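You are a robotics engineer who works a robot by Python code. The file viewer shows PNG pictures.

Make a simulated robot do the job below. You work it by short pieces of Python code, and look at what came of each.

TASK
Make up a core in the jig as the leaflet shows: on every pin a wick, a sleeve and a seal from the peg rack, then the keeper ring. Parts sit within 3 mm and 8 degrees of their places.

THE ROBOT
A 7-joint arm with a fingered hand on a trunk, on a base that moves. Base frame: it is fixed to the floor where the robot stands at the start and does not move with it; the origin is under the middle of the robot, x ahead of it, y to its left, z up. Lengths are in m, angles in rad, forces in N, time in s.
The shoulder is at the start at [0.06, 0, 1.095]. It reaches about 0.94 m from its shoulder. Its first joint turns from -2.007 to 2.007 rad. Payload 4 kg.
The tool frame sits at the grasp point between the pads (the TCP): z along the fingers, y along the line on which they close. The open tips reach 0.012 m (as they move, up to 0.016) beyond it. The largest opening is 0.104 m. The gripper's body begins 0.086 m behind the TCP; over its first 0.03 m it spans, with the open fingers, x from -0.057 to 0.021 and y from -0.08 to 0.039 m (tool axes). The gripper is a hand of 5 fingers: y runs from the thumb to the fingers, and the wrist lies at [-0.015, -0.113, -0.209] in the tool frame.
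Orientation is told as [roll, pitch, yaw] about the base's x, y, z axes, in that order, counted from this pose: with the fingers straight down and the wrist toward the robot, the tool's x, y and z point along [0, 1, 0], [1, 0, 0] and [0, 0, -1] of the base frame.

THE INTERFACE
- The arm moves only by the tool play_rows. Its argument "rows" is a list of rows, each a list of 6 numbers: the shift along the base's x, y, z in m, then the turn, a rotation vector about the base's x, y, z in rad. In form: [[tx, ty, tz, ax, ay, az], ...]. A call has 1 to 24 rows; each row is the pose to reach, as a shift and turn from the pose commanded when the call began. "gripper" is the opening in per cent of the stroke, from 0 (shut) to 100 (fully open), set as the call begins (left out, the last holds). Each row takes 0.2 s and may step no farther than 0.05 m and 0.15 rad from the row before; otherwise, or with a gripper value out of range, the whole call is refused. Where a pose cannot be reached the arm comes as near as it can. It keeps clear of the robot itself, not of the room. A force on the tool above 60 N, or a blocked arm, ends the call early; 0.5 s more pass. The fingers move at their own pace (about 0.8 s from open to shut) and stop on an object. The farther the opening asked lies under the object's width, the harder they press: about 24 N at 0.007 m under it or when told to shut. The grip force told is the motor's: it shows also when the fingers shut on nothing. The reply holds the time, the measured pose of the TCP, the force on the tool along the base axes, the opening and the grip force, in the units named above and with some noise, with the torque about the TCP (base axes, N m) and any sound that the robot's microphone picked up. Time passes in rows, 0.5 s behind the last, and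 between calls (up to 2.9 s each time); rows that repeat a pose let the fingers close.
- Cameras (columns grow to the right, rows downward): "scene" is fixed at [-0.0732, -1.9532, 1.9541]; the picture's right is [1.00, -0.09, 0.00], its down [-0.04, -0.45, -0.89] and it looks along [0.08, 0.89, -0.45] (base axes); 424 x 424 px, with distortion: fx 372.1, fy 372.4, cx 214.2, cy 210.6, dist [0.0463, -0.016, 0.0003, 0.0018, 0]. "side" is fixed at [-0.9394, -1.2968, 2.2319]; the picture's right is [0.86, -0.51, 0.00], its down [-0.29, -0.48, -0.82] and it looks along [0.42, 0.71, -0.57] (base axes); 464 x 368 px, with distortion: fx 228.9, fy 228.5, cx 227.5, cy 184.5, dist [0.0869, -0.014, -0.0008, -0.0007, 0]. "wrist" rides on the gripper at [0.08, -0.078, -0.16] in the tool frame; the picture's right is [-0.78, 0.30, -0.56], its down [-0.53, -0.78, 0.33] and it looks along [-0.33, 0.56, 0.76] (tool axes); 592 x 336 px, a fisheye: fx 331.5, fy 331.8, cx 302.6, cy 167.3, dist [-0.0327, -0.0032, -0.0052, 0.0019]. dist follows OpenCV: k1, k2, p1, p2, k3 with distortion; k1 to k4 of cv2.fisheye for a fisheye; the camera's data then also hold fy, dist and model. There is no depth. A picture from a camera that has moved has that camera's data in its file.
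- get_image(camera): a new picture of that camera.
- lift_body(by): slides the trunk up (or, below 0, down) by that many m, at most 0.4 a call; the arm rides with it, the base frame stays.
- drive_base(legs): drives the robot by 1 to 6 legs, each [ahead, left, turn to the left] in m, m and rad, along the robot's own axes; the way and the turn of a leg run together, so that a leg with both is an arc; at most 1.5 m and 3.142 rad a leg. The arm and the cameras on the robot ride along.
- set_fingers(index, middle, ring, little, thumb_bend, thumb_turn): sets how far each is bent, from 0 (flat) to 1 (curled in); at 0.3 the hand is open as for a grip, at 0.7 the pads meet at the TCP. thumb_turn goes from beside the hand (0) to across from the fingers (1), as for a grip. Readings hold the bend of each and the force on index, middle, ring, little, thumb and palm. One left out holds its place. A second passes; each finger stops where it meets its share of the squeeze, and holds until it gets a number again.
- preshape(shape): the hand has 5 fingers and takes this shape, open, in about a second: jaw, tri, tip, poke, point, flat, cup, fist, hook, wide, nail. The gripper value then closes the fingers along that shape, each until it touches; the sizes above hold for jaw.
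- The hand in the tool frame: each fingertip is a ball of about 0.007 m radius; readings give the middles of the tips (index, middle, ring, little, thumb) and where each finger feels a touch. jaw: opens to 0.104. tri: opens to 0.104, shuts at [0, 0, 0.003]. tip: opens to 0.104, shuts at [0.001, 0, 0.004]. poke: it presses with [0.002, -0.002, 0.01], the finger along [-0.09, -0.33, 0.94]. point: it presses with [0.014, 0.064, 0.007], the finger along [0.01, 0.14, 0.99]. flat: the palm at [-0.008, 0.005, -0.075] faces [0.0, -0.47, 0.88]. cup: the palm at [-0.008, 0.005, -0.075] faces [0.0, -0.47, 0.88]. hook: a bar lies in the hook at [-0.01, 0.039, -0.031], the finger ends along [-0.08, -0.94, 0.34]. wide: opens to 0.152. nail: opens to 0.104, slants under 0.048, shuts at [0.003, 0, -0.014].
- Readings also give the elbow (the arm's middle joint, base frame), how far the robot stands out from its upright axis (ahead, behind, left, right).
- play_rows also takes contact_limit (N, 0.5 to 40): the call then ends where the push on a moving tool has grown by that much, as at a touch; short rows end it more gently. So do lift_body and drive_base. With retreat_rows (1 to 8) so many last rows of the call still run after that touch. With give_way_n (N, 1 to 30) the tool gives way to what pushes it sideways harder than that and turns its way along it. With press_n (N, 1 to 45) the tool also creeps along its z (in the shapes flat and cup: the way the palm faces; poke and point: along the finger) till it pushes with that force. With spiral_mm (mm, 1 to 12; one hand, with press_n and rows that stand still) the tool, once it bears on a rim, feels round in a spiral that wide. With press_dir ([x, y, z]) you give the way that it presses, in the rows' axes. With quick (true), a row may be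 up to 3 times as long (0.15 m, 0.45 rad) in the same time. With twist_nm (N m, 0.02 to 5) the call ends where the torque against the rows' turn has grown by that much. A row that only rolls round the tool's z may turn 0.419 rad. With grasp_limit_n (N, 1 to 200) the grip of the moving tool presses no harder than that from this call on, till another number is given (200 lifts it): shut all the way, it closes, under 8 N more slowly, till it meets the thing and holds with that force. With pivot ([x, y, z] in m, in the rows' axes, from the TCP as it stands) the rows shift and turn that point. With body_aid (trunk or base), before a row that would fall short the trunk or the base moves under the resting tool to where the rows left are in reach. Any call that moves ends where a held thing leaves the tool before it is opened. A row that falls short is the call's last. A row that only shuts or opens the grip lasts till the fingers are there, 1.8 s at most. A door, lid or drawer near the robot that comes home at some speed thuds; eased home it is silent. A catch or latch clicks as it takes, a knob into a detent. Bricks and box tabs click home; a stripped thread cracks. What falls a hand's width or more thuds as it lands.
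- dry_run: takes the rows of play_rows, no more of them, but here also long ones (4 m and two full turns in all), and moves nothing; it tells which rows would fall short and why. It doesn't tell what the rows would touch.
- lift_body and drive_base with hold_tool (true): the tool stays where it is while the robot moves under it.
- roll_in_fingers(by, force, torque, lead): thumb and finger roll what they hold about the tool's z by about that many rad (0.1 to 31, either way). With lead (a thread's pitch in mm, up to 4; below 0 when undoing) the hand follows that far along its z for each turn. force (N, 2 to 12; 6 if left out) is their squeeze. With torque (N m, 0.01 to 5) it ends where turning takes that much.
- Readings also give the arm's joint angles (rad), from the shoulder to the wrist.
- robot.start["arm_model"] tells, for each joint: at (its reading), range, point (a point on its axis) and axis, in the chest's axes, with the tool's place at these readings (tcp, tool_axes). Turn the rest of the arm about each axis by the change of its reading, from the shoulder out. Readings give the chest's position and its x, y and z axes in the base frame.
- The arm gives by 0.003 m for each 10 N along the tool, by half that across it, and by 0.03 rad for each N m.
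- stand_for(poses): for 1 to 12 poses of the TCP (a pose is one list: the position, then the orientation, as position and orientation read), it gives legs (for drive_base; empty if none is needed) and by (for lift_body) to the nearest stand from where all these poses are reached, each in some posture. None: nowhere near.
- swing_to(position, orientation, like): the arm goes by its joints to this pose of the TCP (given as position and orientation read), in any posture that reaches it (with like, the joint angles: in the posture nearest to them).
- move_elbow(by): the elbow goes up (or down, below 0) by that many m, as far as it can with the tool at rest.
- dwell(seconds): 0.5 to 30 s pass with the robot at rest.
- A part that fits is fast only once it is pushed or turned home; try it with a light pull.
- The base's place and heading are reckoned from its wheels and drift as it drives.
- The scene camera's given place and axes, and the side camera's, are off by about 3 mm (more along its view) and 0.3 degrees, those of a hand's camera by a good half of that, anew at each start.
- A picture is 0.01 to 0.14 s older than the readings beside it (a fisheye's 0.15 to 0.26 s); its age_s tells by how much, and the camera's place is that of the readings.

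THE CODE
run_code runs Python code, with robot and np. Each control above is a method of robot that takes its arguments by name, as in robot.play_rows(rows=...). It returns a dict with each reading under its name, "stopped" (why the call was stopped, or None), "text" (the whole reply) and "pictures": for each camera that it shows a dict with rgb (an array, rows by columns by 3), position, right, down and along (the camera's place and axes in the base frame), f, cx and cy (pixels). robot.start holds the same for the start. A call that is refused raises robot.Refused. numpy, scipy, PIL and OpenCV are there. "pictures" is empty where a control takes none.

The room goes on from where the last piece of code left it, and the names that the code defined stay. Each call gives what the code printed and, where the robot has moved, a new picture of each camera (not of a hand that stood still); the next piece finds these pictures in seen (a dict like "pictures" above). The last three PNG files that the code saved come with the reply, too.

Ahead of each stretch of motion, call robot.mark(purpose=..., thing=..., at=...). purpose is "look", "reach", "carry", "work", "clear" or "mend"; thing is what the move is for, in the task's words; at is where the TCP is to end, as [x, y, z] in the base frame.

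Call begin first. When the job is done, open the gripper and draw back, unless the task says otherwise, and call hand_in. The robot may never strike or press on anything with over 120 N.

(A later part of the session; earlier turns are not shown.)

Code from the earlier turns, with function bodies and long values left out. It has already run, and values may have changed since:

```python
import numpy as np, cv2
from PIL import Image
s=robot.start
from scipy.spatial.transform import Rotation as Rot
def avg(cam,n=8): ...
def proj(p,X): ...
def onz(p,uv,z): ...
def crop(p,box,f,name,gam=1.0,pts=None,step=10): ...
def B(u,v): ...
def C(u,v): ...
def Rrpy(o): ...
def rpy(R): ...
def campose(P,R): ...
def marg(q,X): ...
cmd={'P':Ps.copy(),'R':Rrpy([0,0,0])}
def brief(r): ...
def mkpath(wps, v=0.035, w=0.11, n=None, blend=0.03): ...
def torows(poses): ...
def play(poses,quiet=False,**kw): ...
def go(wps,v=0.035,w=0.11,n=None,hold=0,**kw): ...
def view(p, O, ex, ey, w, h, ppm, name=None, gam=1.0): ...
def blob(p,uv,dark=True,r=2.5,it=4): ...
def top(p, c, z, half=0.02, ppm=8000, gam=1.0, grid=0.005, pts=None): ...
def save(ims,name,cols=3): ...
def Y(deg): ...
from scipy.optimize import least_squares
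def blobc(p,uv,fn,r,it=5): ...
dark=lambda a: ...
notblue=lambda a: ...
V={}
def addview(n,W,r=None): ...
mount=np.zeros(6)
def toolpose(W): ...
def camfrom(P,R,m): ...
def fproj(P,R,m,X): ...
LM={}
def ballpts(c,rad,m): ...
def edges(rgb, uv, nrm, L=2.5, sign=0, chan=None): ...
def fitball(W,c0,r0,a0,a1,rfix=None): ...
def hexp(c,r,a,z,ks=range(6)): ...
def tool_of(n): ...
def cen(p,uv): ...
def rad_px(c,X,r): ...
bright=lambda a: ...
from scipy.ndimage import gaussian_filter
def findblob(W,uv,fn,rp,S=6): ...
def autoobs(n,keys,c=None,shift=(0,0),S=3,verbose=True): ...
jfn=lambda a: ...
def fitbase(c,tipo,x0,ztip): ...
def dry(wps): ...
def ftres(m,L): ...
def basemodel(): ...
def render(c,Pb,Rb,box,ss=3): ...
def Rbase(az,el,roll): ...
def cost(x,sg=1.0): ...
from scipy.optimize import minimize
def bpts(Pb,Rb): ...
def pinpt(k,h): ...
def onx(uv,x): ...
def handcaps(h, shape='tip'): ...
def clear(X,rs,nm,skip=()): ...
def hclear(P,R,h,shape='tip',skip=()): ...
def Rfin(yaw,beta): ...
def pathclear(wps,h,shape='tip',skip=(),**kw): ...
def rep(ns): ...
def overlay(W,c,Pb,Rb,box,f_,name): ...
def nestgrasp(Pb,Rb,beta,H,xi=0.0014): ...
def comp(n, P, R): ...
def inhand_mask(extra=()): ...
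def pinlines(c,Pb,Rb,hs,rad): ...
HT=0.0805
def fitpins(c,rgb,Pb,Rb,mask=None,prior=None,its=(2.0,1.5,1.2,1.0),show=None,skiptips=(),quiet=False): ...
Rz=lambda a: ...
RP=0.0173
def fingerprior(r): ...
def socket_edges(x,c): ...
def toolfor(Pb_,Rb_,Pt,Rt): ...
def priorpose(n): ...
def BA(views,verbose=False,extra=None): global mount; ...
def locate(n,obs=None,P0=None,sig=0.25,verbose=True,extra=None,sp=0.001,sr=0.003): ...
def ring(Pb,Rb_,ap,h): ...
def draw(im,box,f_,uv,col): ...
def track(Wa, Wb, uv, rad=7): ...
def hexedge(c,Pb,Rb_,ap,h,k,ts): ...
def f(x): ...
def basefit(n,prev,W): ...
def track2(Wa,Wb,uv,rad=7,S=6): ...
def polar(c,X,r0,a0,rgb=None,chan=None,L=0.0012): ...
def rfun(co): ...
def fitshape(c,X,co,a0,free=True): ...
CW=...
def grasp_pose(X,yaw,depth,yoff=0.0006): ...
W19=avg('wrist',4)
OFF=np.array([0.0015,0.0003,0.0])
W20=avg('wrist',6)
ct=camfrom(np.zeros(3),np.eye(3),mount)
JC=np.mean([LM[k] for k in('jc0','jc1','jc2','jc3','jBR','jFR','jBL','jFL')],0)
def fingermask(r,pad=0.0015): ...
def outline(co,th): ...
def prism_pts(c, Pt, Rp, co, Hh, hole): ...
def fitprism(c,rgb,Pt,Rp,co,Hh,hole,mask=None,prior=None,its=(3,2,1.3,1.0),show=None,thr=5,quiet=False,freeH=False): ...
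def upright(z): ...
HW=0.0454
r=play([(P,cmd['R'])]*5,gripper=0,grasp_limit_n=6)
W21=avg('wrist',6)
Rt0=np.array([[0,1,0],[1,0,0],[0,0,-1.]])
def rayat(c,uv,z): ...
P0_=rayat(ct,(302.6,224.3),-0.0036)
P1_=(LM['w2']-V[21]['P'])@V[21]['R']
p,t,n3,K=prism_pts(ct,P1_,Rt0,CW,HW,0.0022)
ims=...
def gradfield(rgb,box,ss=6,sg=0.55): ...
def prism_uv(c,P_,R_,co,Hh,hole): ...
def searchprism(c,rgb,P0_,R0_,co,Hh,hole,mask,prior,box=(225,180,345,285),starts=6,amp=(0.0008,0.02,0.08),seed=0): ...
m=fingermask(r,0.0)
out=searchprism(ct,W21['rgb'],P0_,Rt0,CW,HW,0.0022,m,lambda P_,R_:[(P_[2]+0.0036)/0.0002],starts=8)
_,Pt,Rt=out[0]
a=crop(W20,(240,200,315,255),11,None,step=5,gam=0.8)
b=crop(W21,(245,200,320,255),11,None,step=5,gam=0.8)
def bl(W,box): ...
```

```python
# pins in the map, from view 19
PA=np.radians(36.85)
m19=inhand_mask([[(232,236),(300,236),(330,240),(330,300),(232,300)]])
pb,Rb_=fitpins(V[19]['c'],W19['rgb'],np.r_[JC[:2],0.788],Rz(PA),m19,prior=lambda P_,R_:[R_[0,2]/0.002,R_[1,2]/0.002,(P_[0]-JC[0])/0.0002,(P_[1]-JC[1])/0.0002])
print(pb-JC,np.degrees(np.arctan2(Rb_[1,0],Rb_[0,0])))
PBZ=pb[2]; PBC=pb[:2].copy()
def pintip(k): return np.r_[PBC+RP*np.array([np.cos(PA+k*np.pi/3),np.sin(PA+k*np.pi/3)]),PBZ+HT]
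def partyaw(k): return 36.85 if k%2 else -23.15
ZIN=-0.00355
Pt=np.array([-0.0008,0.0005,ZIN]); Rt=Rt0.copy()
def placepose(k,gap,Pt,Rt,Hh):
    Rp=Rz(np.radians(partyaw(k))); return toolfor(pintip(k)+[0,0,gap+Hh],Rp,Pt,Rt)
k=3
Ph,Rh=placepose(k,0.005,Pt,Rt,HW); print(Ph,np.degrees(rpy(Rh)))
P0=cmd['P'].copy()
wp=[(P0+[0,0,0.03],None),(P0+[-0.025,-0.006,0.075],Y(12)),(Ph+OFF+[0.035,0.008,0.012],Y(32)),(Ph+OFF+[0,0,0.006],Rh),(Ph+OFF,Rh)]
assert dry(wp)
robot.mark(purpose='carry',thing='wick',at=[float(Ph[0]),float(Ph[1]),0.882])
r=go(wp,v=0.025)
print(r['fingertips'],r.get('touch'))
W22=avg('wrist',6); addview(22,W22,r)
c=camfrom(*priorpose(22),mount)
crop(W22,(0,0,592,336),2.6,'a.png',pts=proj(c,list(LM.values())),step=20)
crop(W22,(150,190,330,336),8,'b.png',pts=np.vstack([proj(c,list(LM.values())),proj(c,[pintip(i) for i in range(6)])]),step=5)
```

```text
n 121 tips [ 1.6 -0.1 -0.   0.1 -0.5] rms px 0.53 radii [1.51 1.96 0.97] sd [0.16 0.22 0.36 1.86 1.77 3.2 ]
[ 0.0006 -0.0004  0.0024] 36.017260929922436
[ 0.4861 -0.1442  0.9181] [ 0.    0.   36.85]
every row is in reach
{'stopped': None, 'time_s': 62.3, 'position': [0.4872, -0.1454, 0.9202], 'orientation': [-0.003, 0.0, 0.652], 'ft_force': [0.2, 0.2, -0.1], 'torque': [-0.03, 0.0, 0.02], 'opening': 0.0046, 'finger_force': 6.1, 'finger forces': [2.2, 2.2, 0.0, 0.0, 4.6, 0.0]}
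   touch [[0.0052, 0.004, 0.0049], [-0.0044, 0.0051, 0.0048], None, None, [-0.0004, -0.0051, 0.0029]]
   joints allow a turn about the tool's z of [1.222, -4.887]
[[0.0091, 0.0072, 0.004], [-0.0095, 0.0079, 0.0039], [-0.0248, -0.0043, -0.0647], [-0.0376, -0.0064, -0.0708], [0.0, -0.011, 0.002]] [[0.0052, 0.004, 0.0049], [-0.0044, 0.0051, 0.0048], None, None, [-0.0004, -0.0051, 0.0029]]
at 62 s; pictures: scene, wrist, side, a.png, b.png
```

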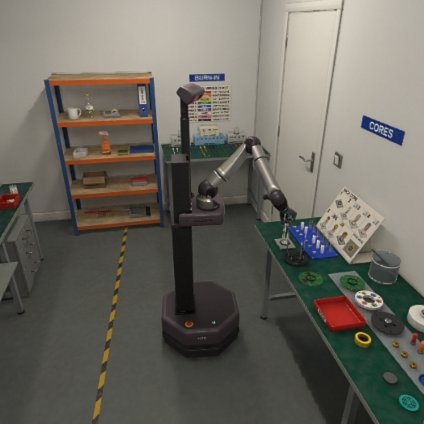

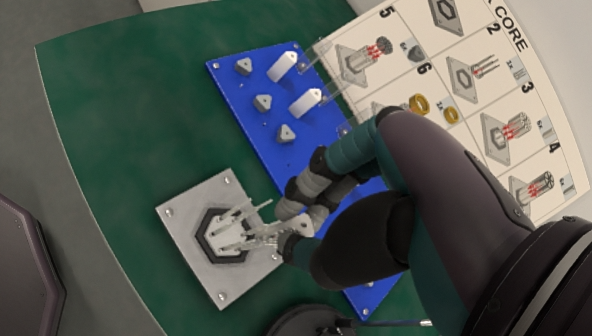

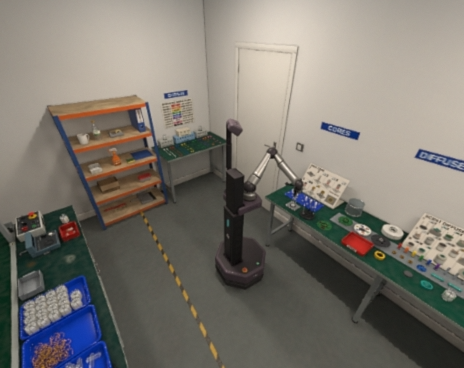

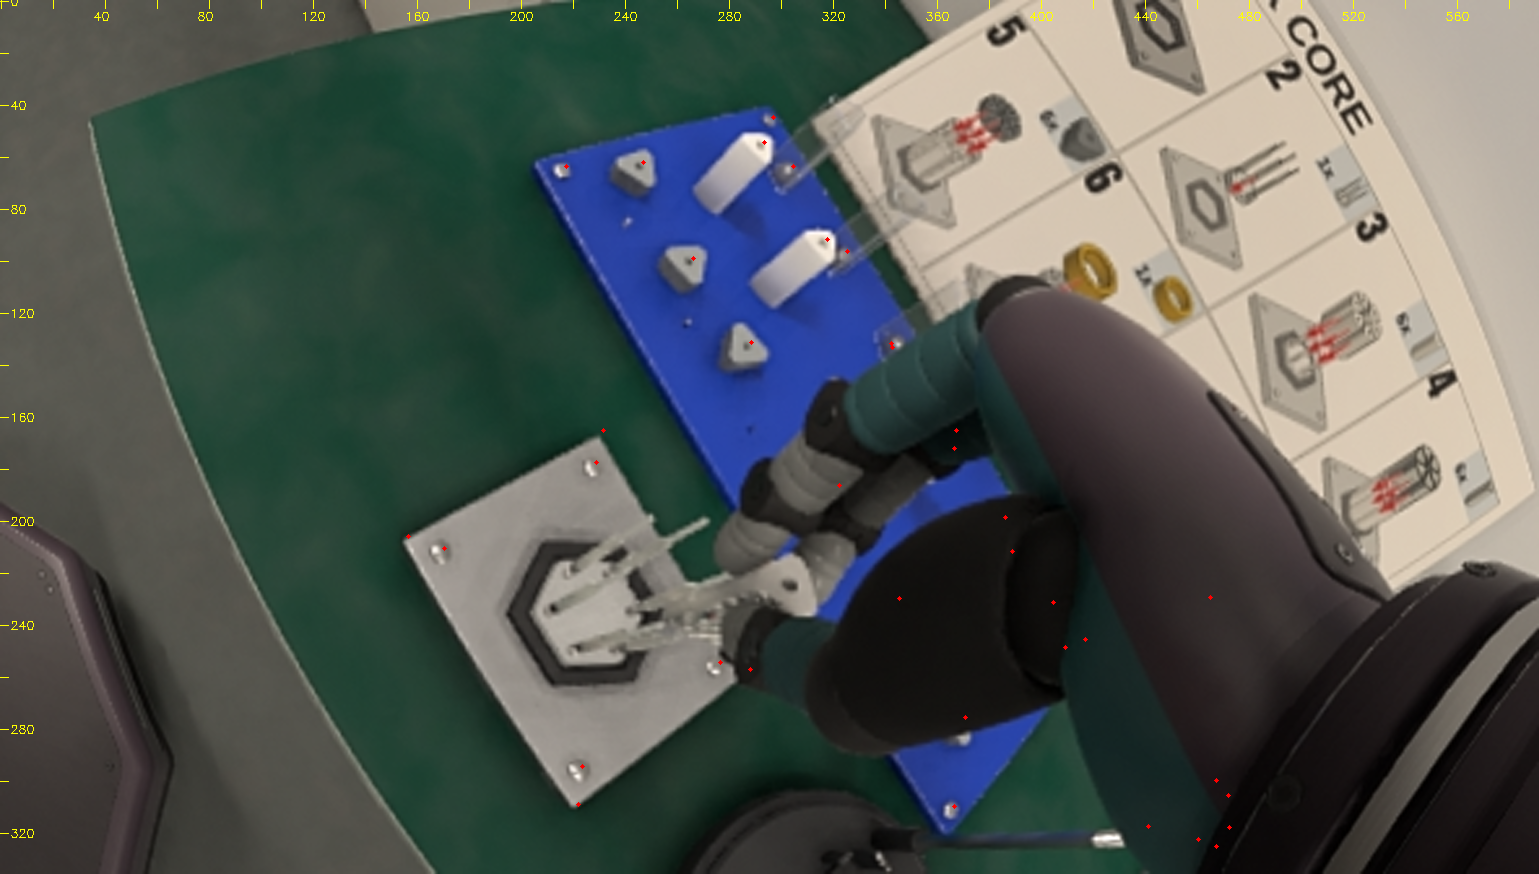

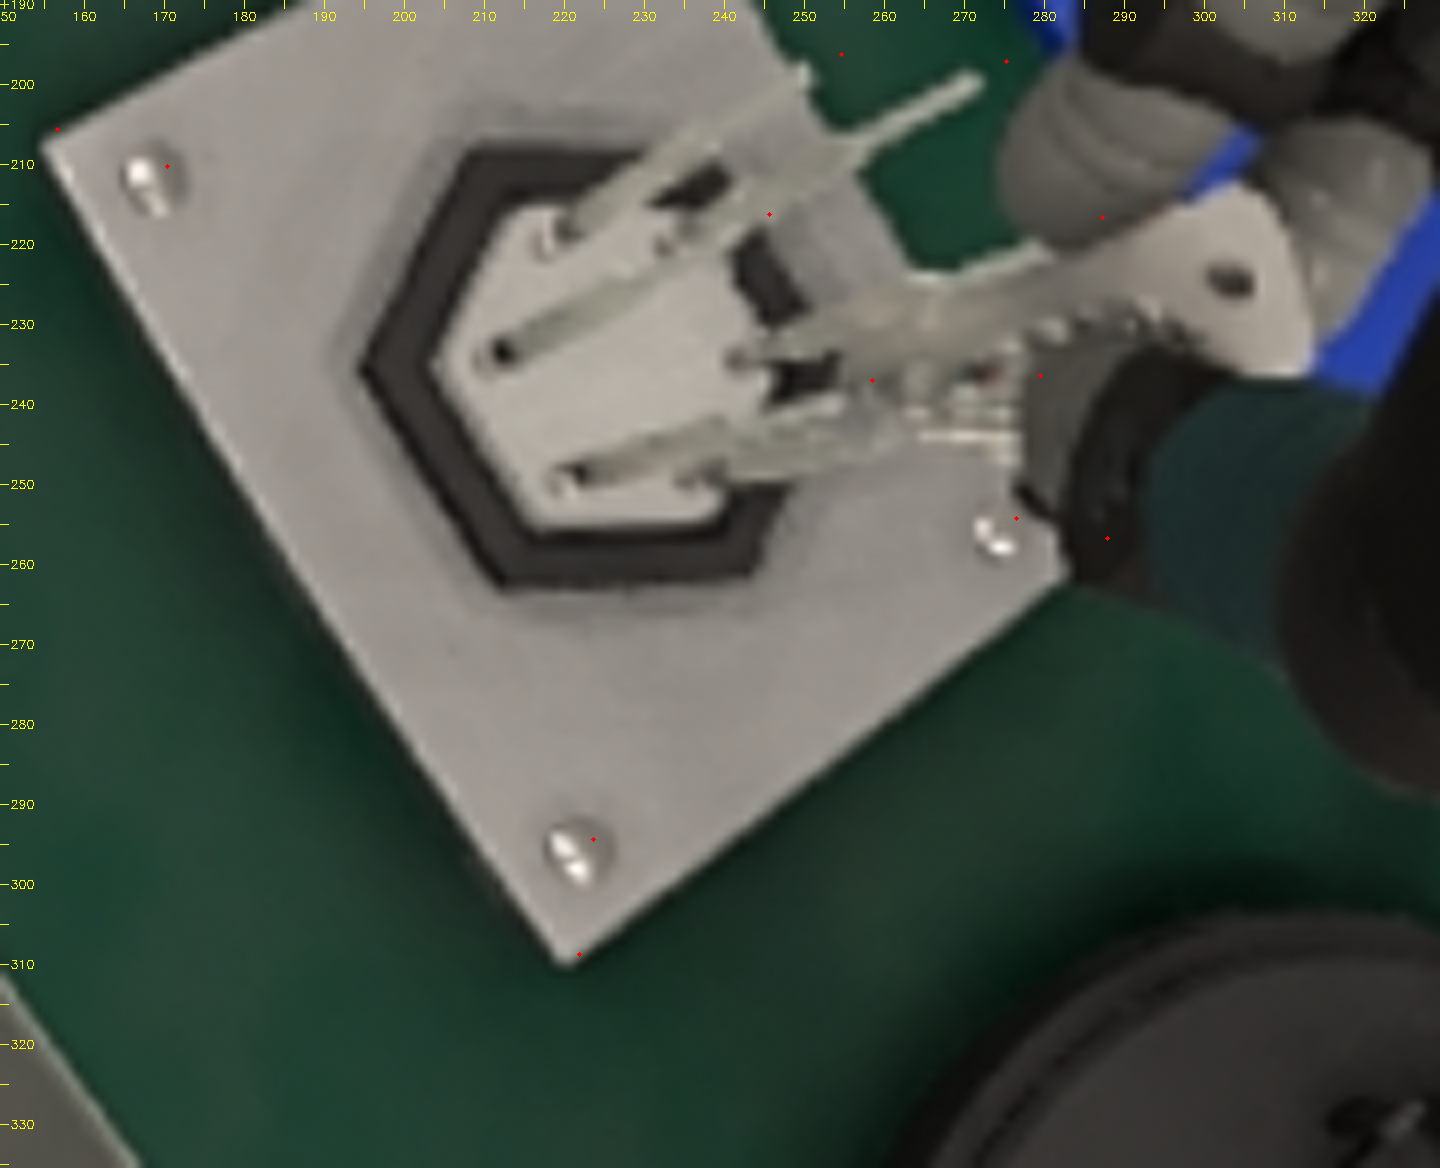

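```python
W22=avg('wrist',16); V[22]['W']=W22
def enh(W,box,f_,lo=90,hi=200,pts=None):
    g=W['rgb'].astype(float); m_=g.mean(2,keepdims=True); g=m_+(g-m_)*3; return crop(np.clip((g-lo)/(hi-lo)*255,0,255).astype(np.uint8),box,f_,None,step=5,pts=pts)
uv21=prism_uv(ct,np.array([-0.001,0.0006,ZIN]),Rt0@Rz(0.1),CW,HW,0.0022)[0]
Image.fromarray(np.vstack([enh(W21,(235,205,320,255),16,40,200),enh(W22,(235,205,320,255),16)])).save('a.png')
```

```text
at 62 s; pictures: a.png
```

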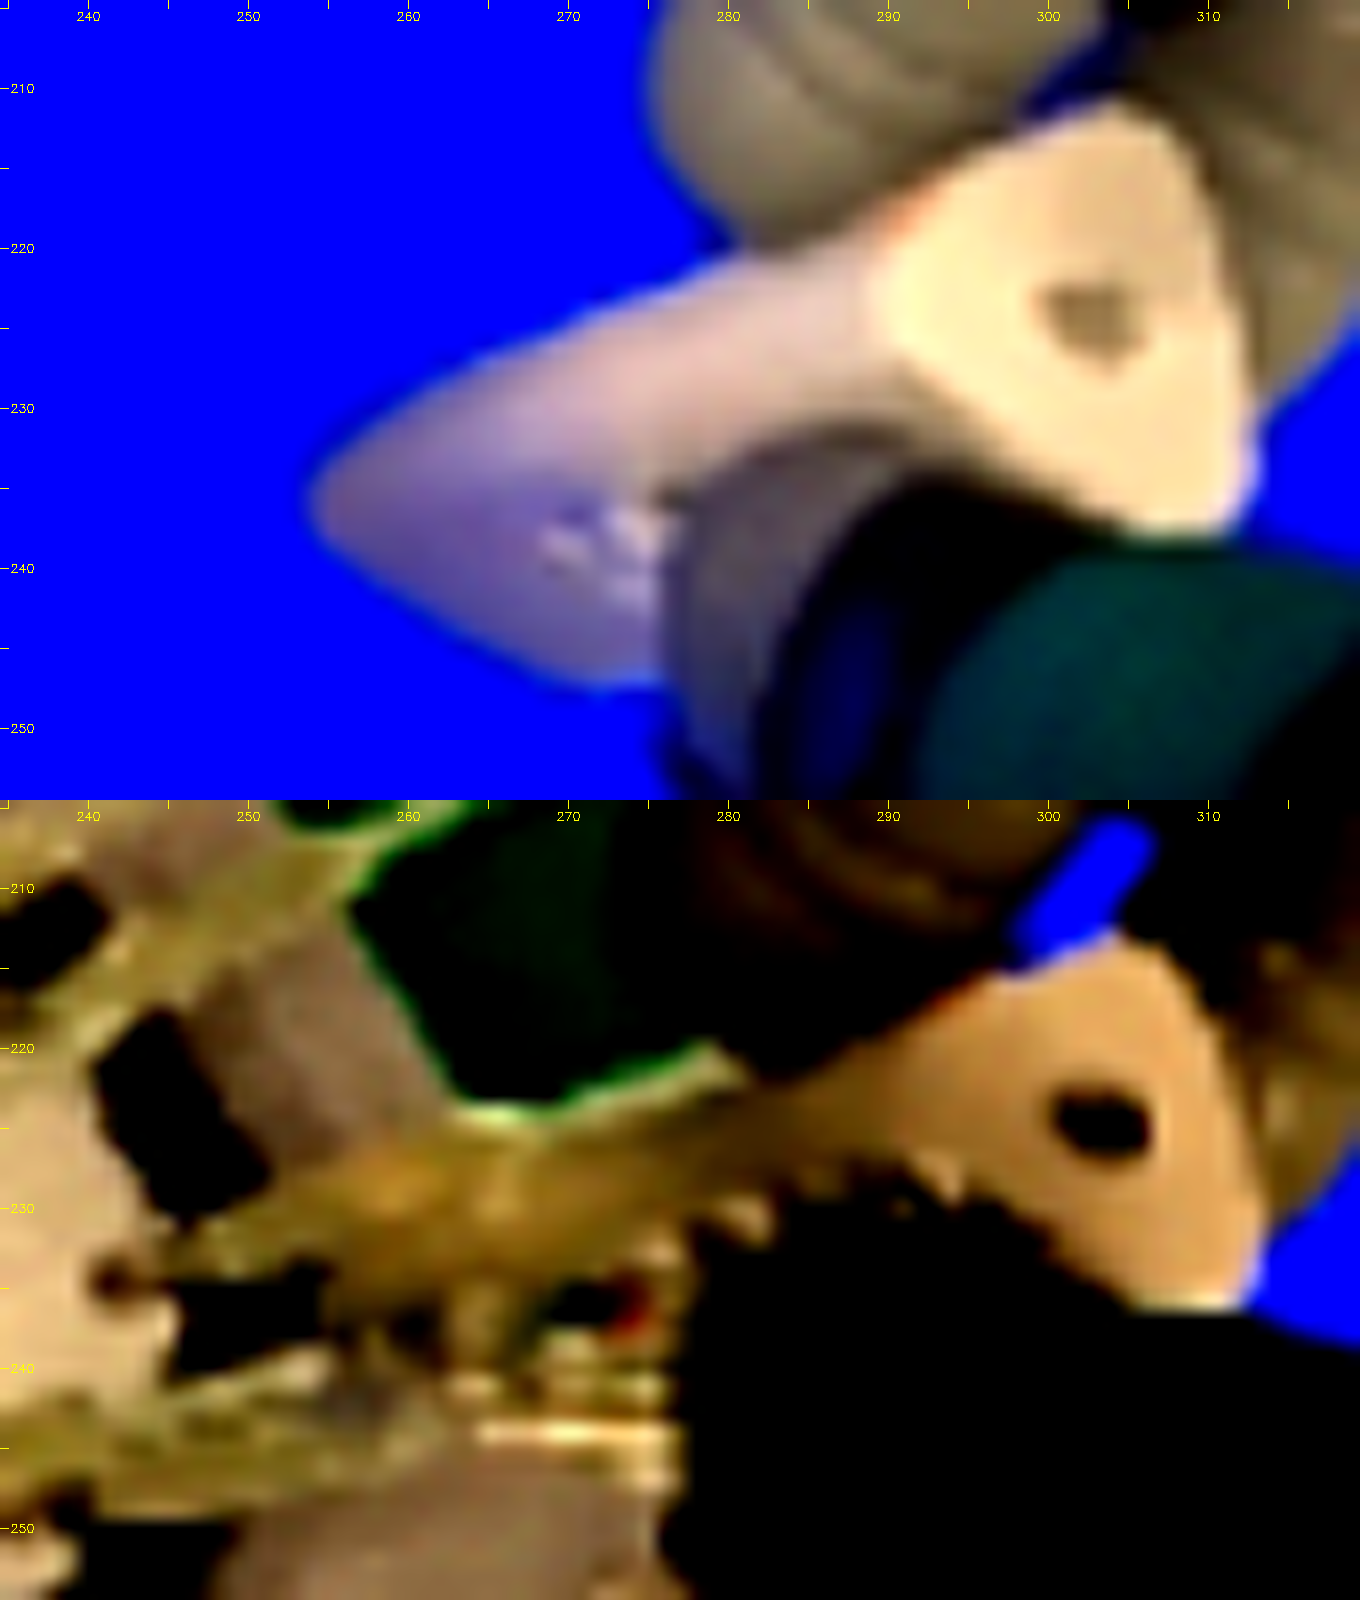

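```python
def rectedges(c,g):
    cx,cy,z,a,hx,hy,ro,hw=g; C=np.array([cx,cy,z]); X=[];T=[];N=[];G=[]
    for k in range(4):
        n_=np.array([np.cos(a+k*np.pi/2),np.sin(a+k*np.pi/2),0]); t=np.array([-n_[1],n_[0],0]); d,l=(hx,hy) if k%2==0 else (hy,hx)
        ts=np.linspace(-1,1,21)*(l-0.003); X.append(C+n_*d+np.outer(ts,t)); T.append(np.tile(t,(21,1))); N.append(np.tile(n_,(21,1))); G+=[k]*21
    for k in range(6):
        n_=np.array([np.cos(a+k*np.pi/3),np.sin(a+k*np.pi/3),0]); t=np.array([-n_[1],n_[0],0]); fac=(c['position']-C-n_*ro)@n_>0
        X.append(C+[0,0,0 if fac else hw]+n_*ro+np.outer(np.linspace(-.011,.011,7),t)); T.append(np.tile(t,(7,1))); N.append(np.tile(n_,(7,1))); G+=[4+k]*7
    return np.vstack(X),np.vstack(T),np.vstack(N),np.array(G)
def uvn(c,X,T,N):
    n=len(X); U=proj(c,np.vstack([X,X+1e-4*T,X+1e-4*N])); uv=U[:n]; d=U[n:2*n]-uv; nn=np.c_[-d[:,1],d[:,0]]; nn/=np.linalg.norm(nn,axis=1)[:,None]
    return uv,nn*np.sign(((U[2*n:]-uv)*nn).sum(1))[:,None]
def maskat(m,uv): return m[np.clip(uv[:,1].round(),0,335).astype(int),np.clip(uv[:,0].round(),0,591).astype(int)]
def coremask(c,top_=0.872,rad=0.021,m=None):
    m=np.zeros((336,592),np.uint8) if m is None else m.copy(); a=np.linspace(0,2*np.pi,24)
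    X=np.vstack([np.c_[JC[0]+rad*np.cos(a),JC[1]+rad*np.sin(a),0*a+z] for z in(0.793,top_)]); cv2.fillConvexPoly(m,cv2.convexHull(proj(c,X).round().astype(np.int32)),1); return m
def jigobs(c,rgb,g,mask,L):
    X,T,N,G=rectedges(c,g); uv,nn=uvn(c,X,T,N); red=lambda a:a[...,0]
    e1,s1=edges(rgb,uv,nn,L,-1,red); e2,s2=edges(rgb,uv,nn,L,1,red); e=np.where((G<4)[:,None],e1,e2); st=np.where(G<4,s1,s2)
    ok=(st>18)&(maskat(cv2.dilate(mask,np.ones((5,5),np.uint8)),uv)==0); return X,e,nn,ok,G
GJ=np.array([JC[0],JC[1],0.7883,np.radians(6.9),0.0446,0.0549,0.026,0.006])
def handmask_any(n):
    r=V[n]['r'] or s; return (fingermask(r,0.003)>0).astype(np.uint8)
for Ls in(2,1.2):
    E=[]
    for n in (0,4,5,7,8,9,12,19):
        c=V[n]['c']; m=handmask_any(n)
        if n==19: m=coremask(c,m=m)
        if n==12: cv2.fillPoly(m,[np.array([(220,160),(290,160),(340,230),(330,300),(270,262)])],1)
        X,e,nn,ok,G=jigobs(c,c['rgb'],GJ,m,Ls); E.append((c,e,nn,ok,G))
    def f(x): return np.concatenate([(((proj(c,rectedges(c,x[:8])[0])-e)*nn).sum(1)+np.where(G<4,x[8],-x[8]))[ok] for c,e,nn,ok,G in E]+[[x[8]*3]])
    so=least_squares(f,np.r_[GJ,0],x_scale=[1e-3]*8+[.3],loss='soft_l1',f_scale=.3); GJ=so.x[:8]; print(GJ,np.degrees(GJ[3]),so.x[8],np.median(np.abs(so.fun)),len(so.fun))
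RACKLM=['s0','s1','s2','s3','s4','s5','w0','w1','w3','w4','w5','rFL','rFR','rBL','rBR']
def locjig(n,held=None,rad=0.021,show=None,P0=None,lms=None):
    W=V[n]['W']; Pp,Rp=P0 or priorpose(n); d=np.zeros(6); m0=handmask_any(n)
    if held is not None: cv2.fillConvexPoly(m0,cv2.convexHull(np.round(held).astype(np.int32)),1)
    def pose(d): return Pp+d[:3],Rot.from_rotvec(d[3:6]).as_matrix()@Rp
    d=np.zeros(7); ob={}
    for it,Ls in enumerate((5,2.5,1.5,1.2)):
        c=camfrom(*pose(d),mount); m=coremask(c,rad=rad,m=m0); X,e,nn,ok,G=jigobs(c,W['rgb'],GJ,m,Ls)
        if it==2:
            V[n]['obs']={}; md=cv2.dilate(m,np.ones((11,11),np.uint8)); autoobs(n,[k for k in (lms or RACKLM) if maskat(md,proj(c,LM[k]))[0]==0],c=c,S=3,verbose=False); ob=V[n]['obs']
        ks=list(ob)
        def f(d):
            P,R=pose(d); r_=(((fproj(P,R,mount,X)-e)*nn).sum(1)+np.where(G<4,d[6],-d[6]))[ok]/0.45
            return np.r_[r_,((fproj(P,R,mount,[LM[k] for k in ks])-[ob[k] for k in ks])/0.35).ravel() if ks else [],d[:3]/0.0012,d[3:6]/0.004,d[6]/0.15]
        so=least_squares(f,d,x_scale=[1e-3]*6+[.3],loss='cauchy' if it>1 else 'soft_l1',f_scale=1.0); d=so.x
    P,R=pose(d); V[n]['P'],V[n]['R']=P,R; V[n]['c']=dict(camfrom(P,R,mount),rgb=W['rgb'])
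    print('locjig',n,'n',np.bincount(G[ok],minlength=10),'lm',len(ks),'med',round(np.median(np.abs(so.fun[:ok.sum()]))*.45,2),'d',np.round(d[:6]*1e3,1),'est-cmd',np.round((P-V[n]['cmd'][0])*1e3,1),np.round(Rot.from_matrix(R@V[n]['cmd'][1].T).as_rotvec()*1e3))
    return X[ok]
Xo=locjig(22,held=uv21)
c=V[22]['c']; m=handmask_any(22); cv2.fillConvexPoly(m,cv2.convexHull(np.round(uv21).astype(np.int32)),1)
print('tips predicted',proj(c,[pintip(i)-[0,0,0.001] for i in range(6)]))
for uv,k in(((270.7,199.8),0),((249.8,198.6),1)):
    for z in(0.867,0.868,0.870): print(k,z,(onz(c,uv,z)[0][:2]-GJ[:2]-RP*np.array([np.cos(GJ[3]+np.pi/6+k*np.pi/3),np.sin(GJ[3]+np.pi/6+k*np.pi/3)]))*1e3)
crop(W22,(150,160,330,320),8,'b.png',pts=np.vstack([proj(c,Xo),proj(c,[pintip(i) for i in range(6)])]),step=5)
```

```text
[ 0.5004 -0.1338  0.7876  0.1212  0.0447  0.0549  0.0261  0.0067] 6.944170294464054 0.15490099128092688 0.1806469500844837 553
[ 0.5004 -0.1338  0.7876  0.1209  0.0447  0.0549  0.0261  0.0068] 6.928924425456094 0.12959591755962163 0.1621471823983075 552
locjig 22 n [ 6 21 21 17  0  2  7  7  7  1] lm 8 med 0.11 d [ 1.9  0.6  1.1  1.4 -0.9 -0.7] est-cmd [ 1.9 -1.4  3. ] [-2. -2.  7.]
tips predicted [[272.3484 199.5938]
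 [251.7726 198.8081]
 [242.6888 218.8207]
 [255.6223 239.4586]
 [276.6293 238.8081]
 [284.3198 219.0034]]
0 0.867 [1.1396 0.1306]
0 0.868 [0.4977 0.1032]
0 0.87 [-0.7862  0.0484]
1 0.867 [0.8898 0.5991]
1 0.868 [0.3236 0.5378]
1 0.87 [-0.8088  0.4151]
at 62 s; pictures: b.png
```

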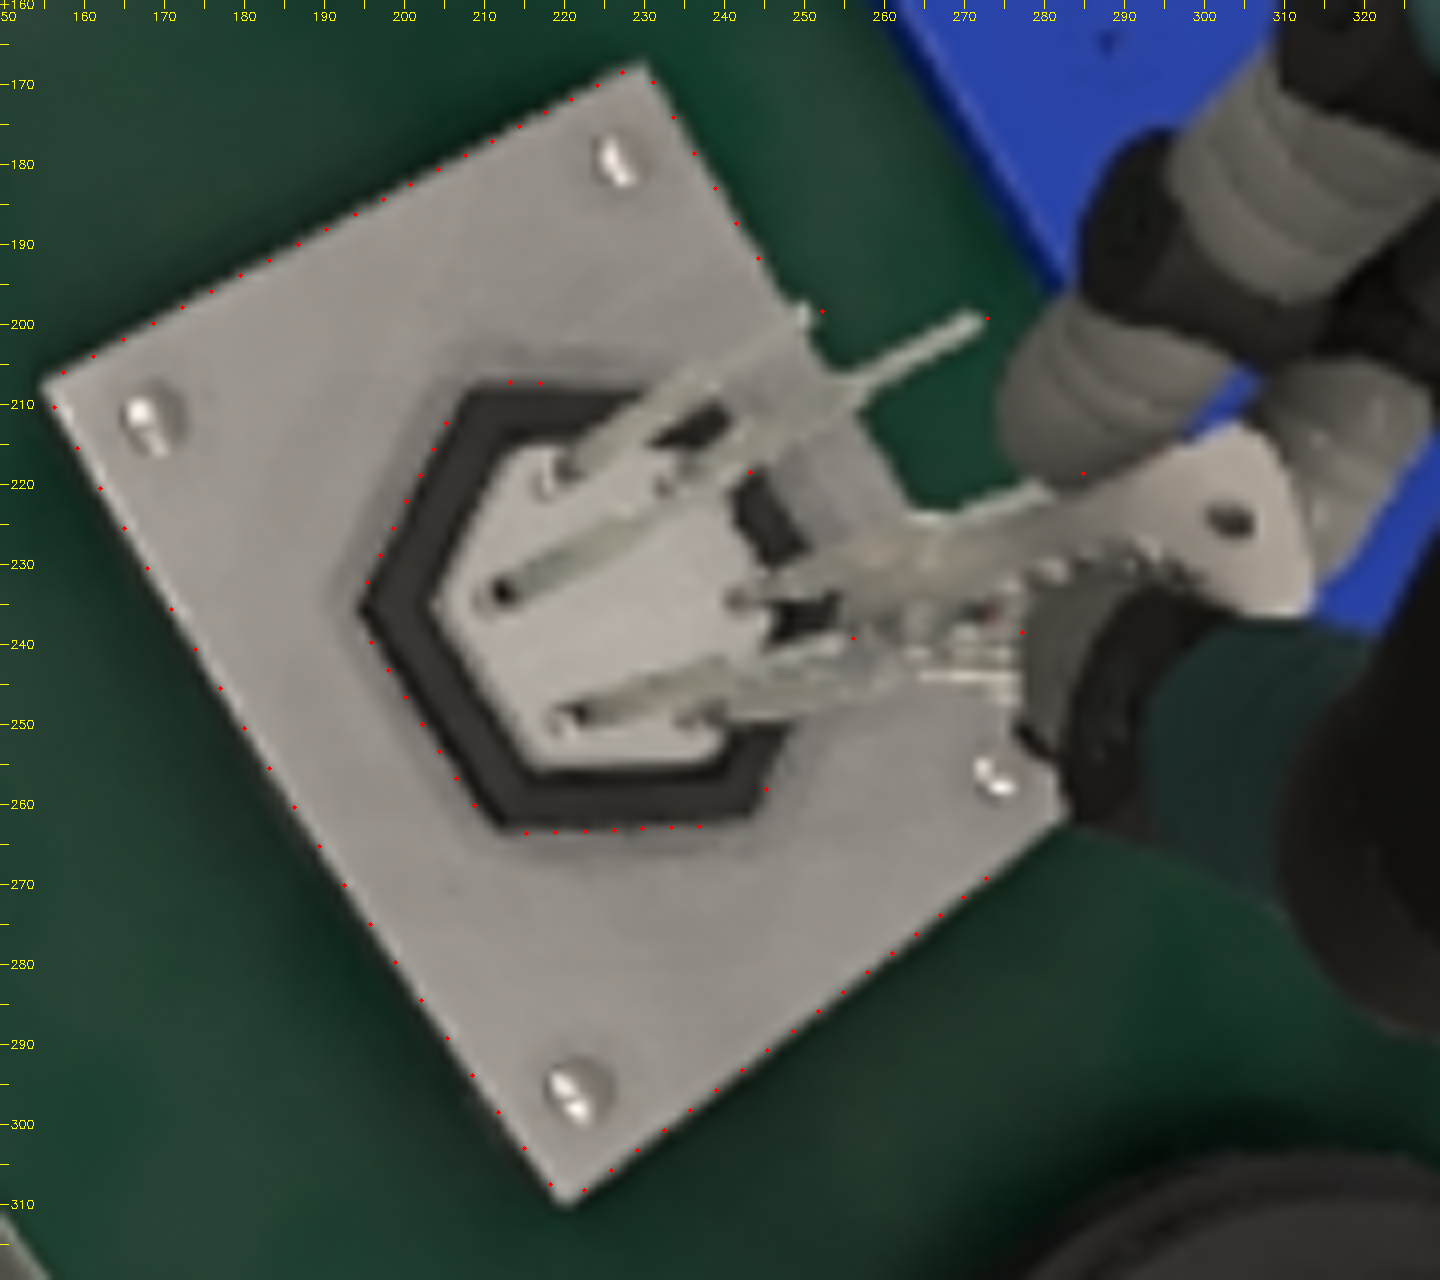

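```python
PBC=GJ[:2]+[0,0.0001]; PA=GJ[3]+np.pi/6; ZTIP=0.8695; JC=np.r_[GJ[:2],GJ[2]]
def pintip(k): return np.r_[PBC+RP*np.array([np.cos(PA+k*np.pi/3),np.sin(PA+k*np.pi/3)]),ZTIP]
def partyaw(k): return np.degrees(PA) if k%2 else np.degrees(PA)-60
def fitheld(rgb,r,Pt,Rp,co,Hh,hole,zin,its=(3,2,1.5,1.2,1.2),show=None,soft=True,sq0=(0.1,0.05),thr=5,szt=0.0002,stilt=0.05):
    mask=fingermask(r,0.0006); x=np.r_[np.zeros(6),sq0 if soft else (0,0),0]
    def pose(x): return Pt+x[:3],Rot.from_rotvec(x[3:6]).as_matrix()@Rp
    def pts(x,p,K):
        P_,R_=pose(x); h=-p[:,2]/Hh; rad=np.c_[p[:,:2],0*h]@R_.T; ax=P_+np.outer(p[:,2],R_[:,2]); sq=x[6]*(1-h)+x[7]*h
        rad[:,1]*=1-np.where(K==4,x[8]+sq,sq); return ax+rad
    for Ls in its:
        P_,R_=pose(x); p,t,n3,K=prism_pts(ct,P_,R_,co,Hh,hole); uv,nn=uvn(ct,pts(x,p,K),t@R_.T,n3@R_.T)
        e,st=edges(rgb,uv,nn,Ls,0); mv=maskat(mask,uv+nn*0.5); ok=(st>thr)&(mv!=1)&~((mv==2)&(K!=4)&(K!=1))
        wt=np.clip(st/20,0.3,1)*np.where(K==1,0.7,1)
        def f(x):
            P_,R_=pose(x); r_=(((proj(ct,pts(x,p,K))-e)*nn).sum(1)*wt)[ok]/0.3
            sg=0.1 if soft else 1e-3
            return np.r_[r_,(P_[2]-zin)/szt,R_[0,2]/stilt,R_[1,2]/stilt,x[6]/sg,x[7]/sg,x[8]/(3*sg)]
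        so=least_squares(f,x,x_scale=[1e-3]*3+[.02]*3+[.05]*3,loss='soft_l1'); x=so.x
    P_,R_=pose(x); sd=np.sqrt(np.diag(np.linalg.inv(so.jac.T@so.jac)))
    print('held n',np.bincount(K[ok],minlength=5),'med',round(np.median(np.abs(so.fun))*.3,2),'top',np.round(P_*1e3,2),'bottom',np.round((P_-Hh*R_[:,2])*1e3,2),'yaw',round(np.degrees(np.arctan2(R_[0,0],R_[1,0])),1),'+-',round(np.degrees(sd[5]),1),'sq',np.round(x[6:],2))
    if show: crop(rgb,(240,195,325,260),12,show,pts=proj(ct,pts(x,p,K))[ok],step=5)
    return P_,R_
Pt,Rt=fitheld(W21['rgb'],V[21]['r'],np.array([-0.001,0.0008,ZIN]),Rt0@Rz(-0.05),CW,HW,0.0022,ZIN,show='a.png')
Pt2,Rt2=fitheld(W22['rgb'],V[22]['r'],Pt,Rt,CW,HW,0.0022,ZIN,show='b.png',its=(1.5,1.2,1.2),sq0=(0.18,0.1))
def status(n,k,Pt,Rt,Hh):
    Pw=V[n]['P']+V[n]['R']@Pt; Rw=V[n]['R']@Rt; b=Pw-Hh*Rw[:,2]
    print('bottom-tip',np.round((b-pintip(k))*1e3,2),'tilt',np.round(Rw[:2,2],3),'yaw err',round((np.degrees(np.arctan2(Rw[1,0],Rw[0,0]))-partyaw(k)+60)%120-60,1))
status(22,3,Pt,Rt,HW); status(22,3,Pt2,Rt2,HW)
```

```text
held n [ 1 31 26  8 15] med 0.17 top [-1.04  0.76 -3.59] bottom [-0.2   0.25 41.8 ] yaw -1.1 +- 1.0 sq [-0.02  0.13  0.39]
held n [ 0 22 20 10 15] med 0.27 top [-1.35  0.84 -3.59] bottom [-0.42  1.94 41.79] yaw -3.4 +- 2.4 sq [0.12 0.02 0.32]
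bottom-tip [ 3.33 -1.21  9.79] tilt [ 0.018 -0.006] yaw err -0.8
bottom-tip [ 4.81 -0.36  9.81] tilt [-0.009 -0.029] yaw err -3.0
at 62 s; pictures: a.png, b.png
```

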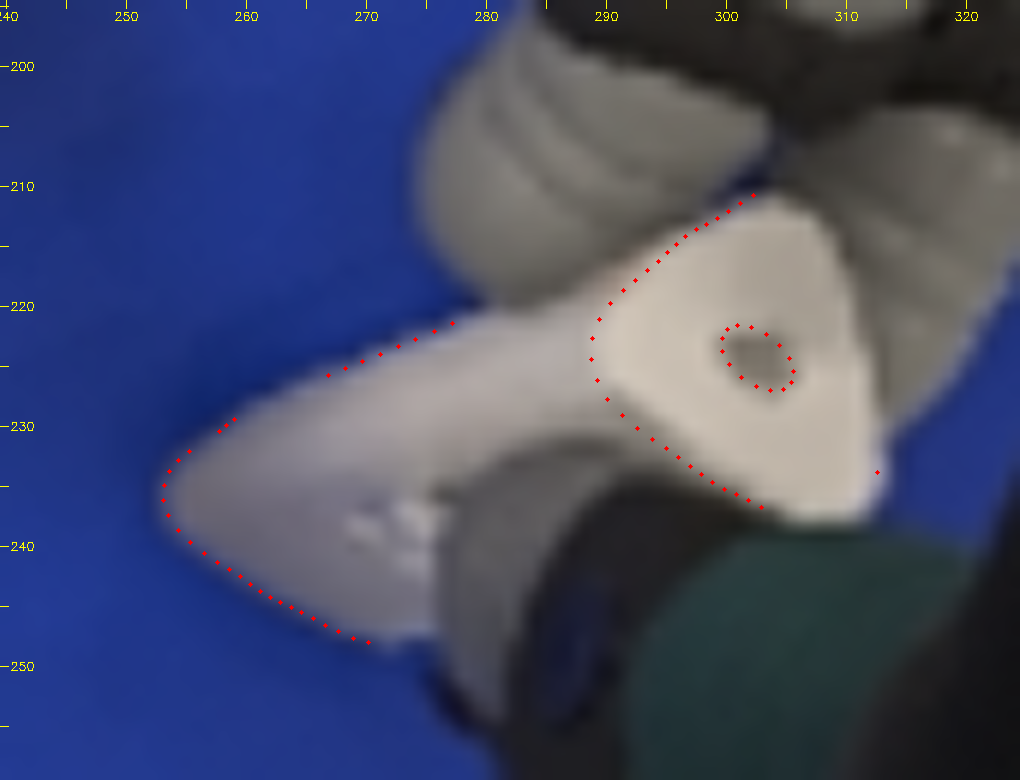

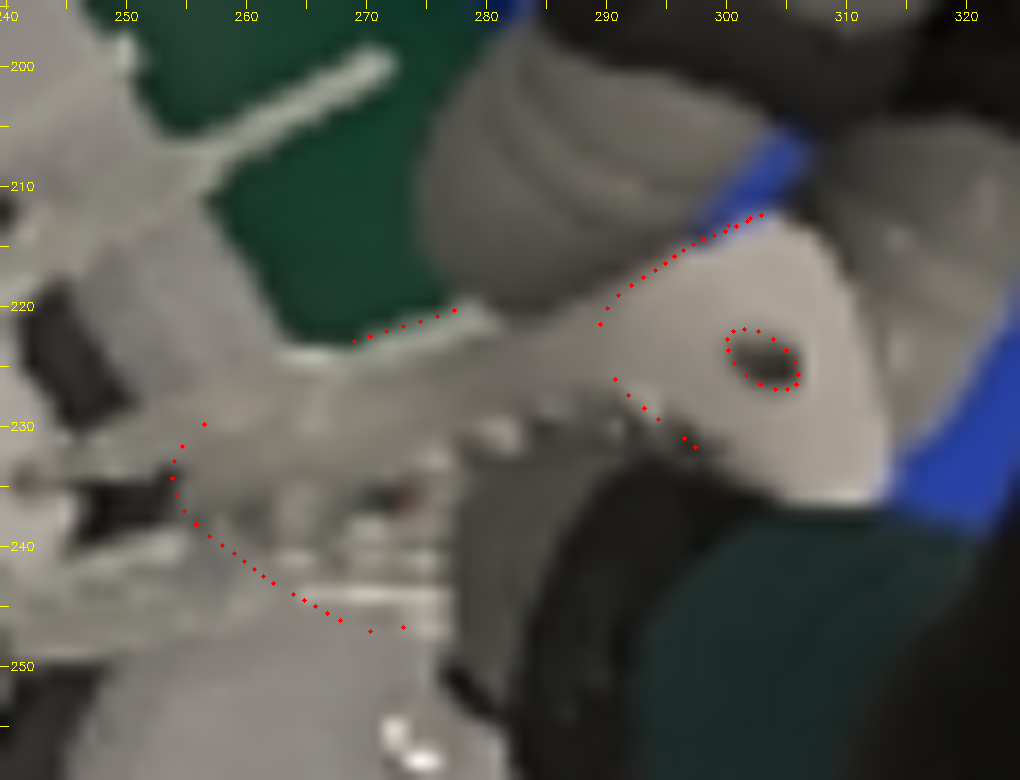

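```python
def mkin(top_,bot,yaw):
    z=np.array(top_)-np.array(bot); z/=np.linalg.norm(z); x=np.array([np.sin(np.radians(yaw)),np.cos(np.radians(yaw)),0]); x-=z*(x@z); x/=np.linalg.norm(x); return np.array(top_,float),np.c_[x,np.cross(z,x),z]
Pt,Rt=mkin([-0.0011,0.0008,ZIN],[-0.0005,0.0006,ZIN+HW],-2)
Pc,Rc=comp(22,*placepose(3,0.002,Pt,Rt,HW))
r=go([(Pc,Rc)],n=3,grasp_limit_n=4)
print(r['fingertips'],r.get('touch'))
W23=avg('wrist',8); addview(23,W23,r); locjig(23,held=uv21); status(23,3,Pt,Rt,HW)
crop(W23,(225,185,325,265),12,'a.png',pts=proj(V[23]['c'],[pintip(i) for i in range(6)]),step=5)
```

```text
{'stopped': None, 'time_s': 63.5, 'position': [0.4842, -0.1429, 0.9096], 'orientation': [-0.009, -0.006, 0.682], 'ft_force': [0.2, 1.0, 0.3], 'torque': [0.0, -0.07, -0.03], 'opening': 0.0049, 'finger_force': 3.6, 'finger forces': [2.2, 2.0, 0.0, 0.0, 3.4, 0.1]}
   touch [[0.0036, 0.0043, 0.0044], [-0.0042, 0.0049, 0.0046], None, None, [0.0001, -0.0053, 0.0025]]
   joints allow a turn about the tool's z of [1.396, -4.887]
[[0.0091, 0.0072, 0.004], [-0.0095, 0.0079, 0.0039], [-0.0254, -0.0052, -0.0635], [-0.0372, -0.0069, -0.0694], [-0.0001, -0.0108, 0.0022]] [[0.0036, 0.0043, 0.0044], [-0.0042, 0.0049, 0.0046], None, None, [0.0001, -0.0053, 0.0025]]
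locjig 23 n [ 6 21 21 15  0  3  7  7  7  1] lm 8 med 0.07 d [-0.  -1.   0.   0.7  0.9  0.9] est-cmd [-0.3 -2.  -0.2] [ 3.  0. 10.]
bottom-tip [-2.26 -0.43 -1.13] tilt [ 0.003 -0.005] yaw err 0.1
at 64 s; pictures: scene, wrist, side, a.png
```

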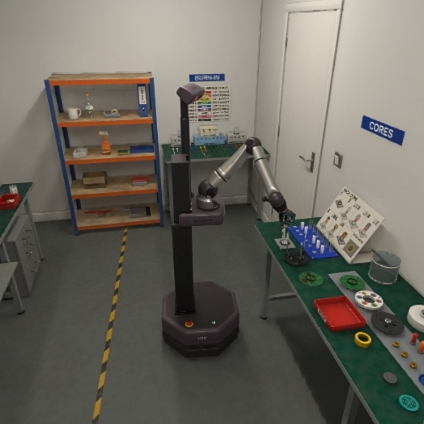

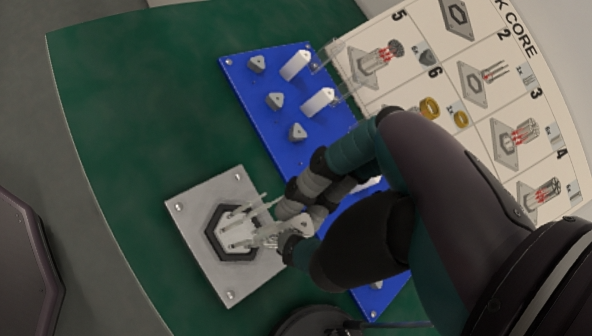

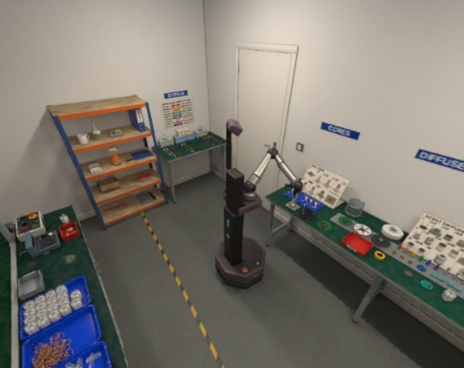

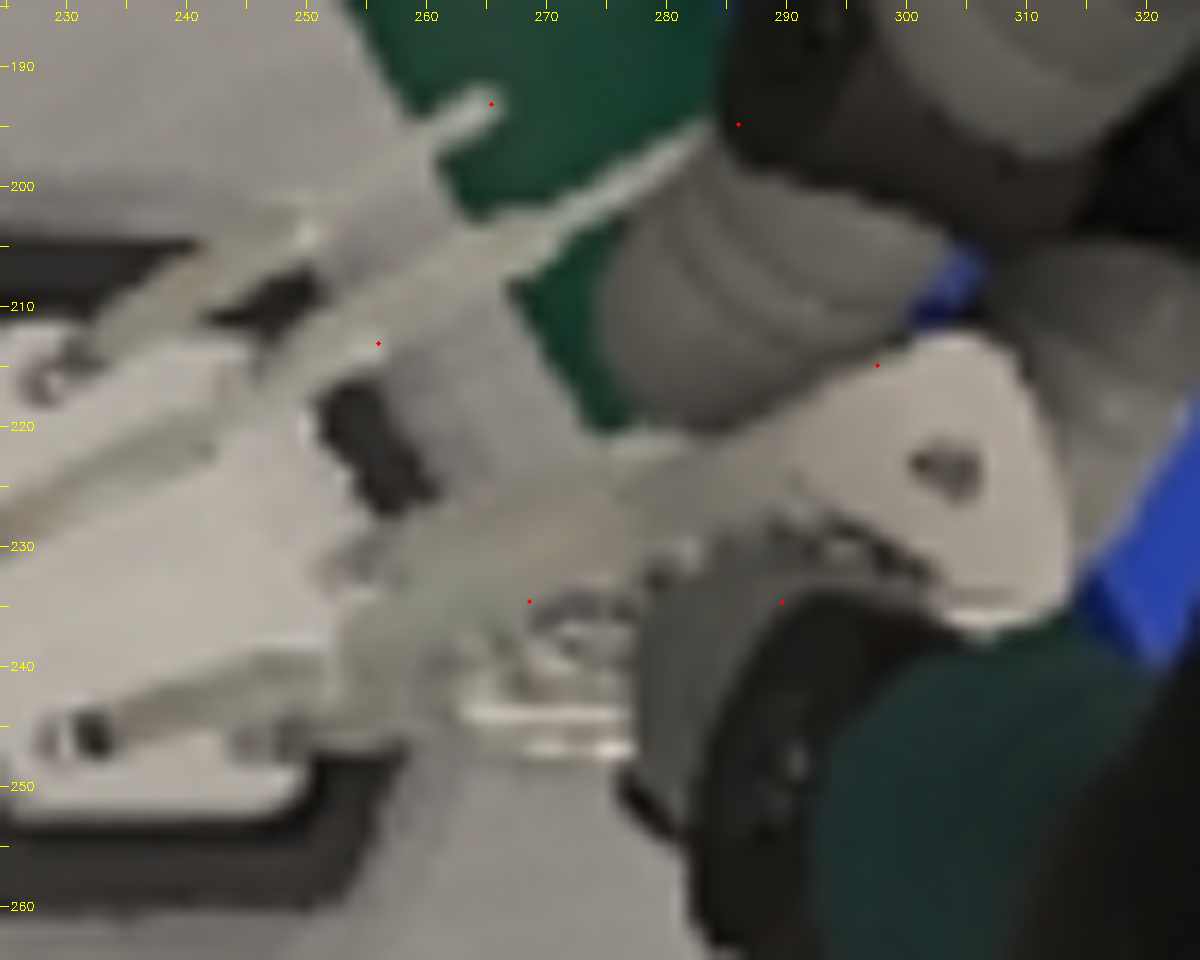

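```python
r=robot.dwell(seconds=0.5); brief(r); print(r['fingertips'])
W24=avg('wrist',8); addview(24,W24,r); locjig(24,held=uv21); status(24,3,Pt,Rt,HW)
print(W24['age_s'])
crop(W24,(225,185,325,265),12,'a.png',pts=proj(V[24]['c'],[pintip(i) for i in range(6)]),step=5)
```

```text
{'stopped': None, 'time_s': 64.0, 'position': [0.484, -0.1428, 0.9096], 'orientation': [-0.009, -0.006, 0.682], 'ft_force': [0.2, 0.5, 0.8], 'torque': [-0.01, 0.03, -0.05], 'opening': 0.0055, 'finger_force': 3.7, 'finger forces': [2.1, 1.9, 0.1, 0.1, 3.5, 0.1]}
   mean force [0.41, 0.17, 0.28]
   touch [[0.004, 0.0036, 0.0043], [-0.0043, 0.0045, 0.0038], None, None, [0.0009, -0.0054, 0.0034]]
[[0.0091, 0.0072, 0.004], [-0.0095, 0.0079, 0.0039], [-0.0254, -0.0052, -0.0635], [-0.037, -0.007, -0.068], [-0.0001, -0.0108, 0.0022]]
locjig 24 n [ 6 21 21 15  0  3  7  7  7  1] lm 8 med 0.08 d [-0.7 -0.7  0.1  0.8  1.5  0.8] est-cmd [-1.2 -1.6 -0.1] [ 3.  1. 10.]
bottom-tip [-3.18 -0.03 -1.05] tilt [ 0.003 -0.005] yaw err 0.1
0.207
at 64 s; pictures: scene, wrist, side, a.png
```

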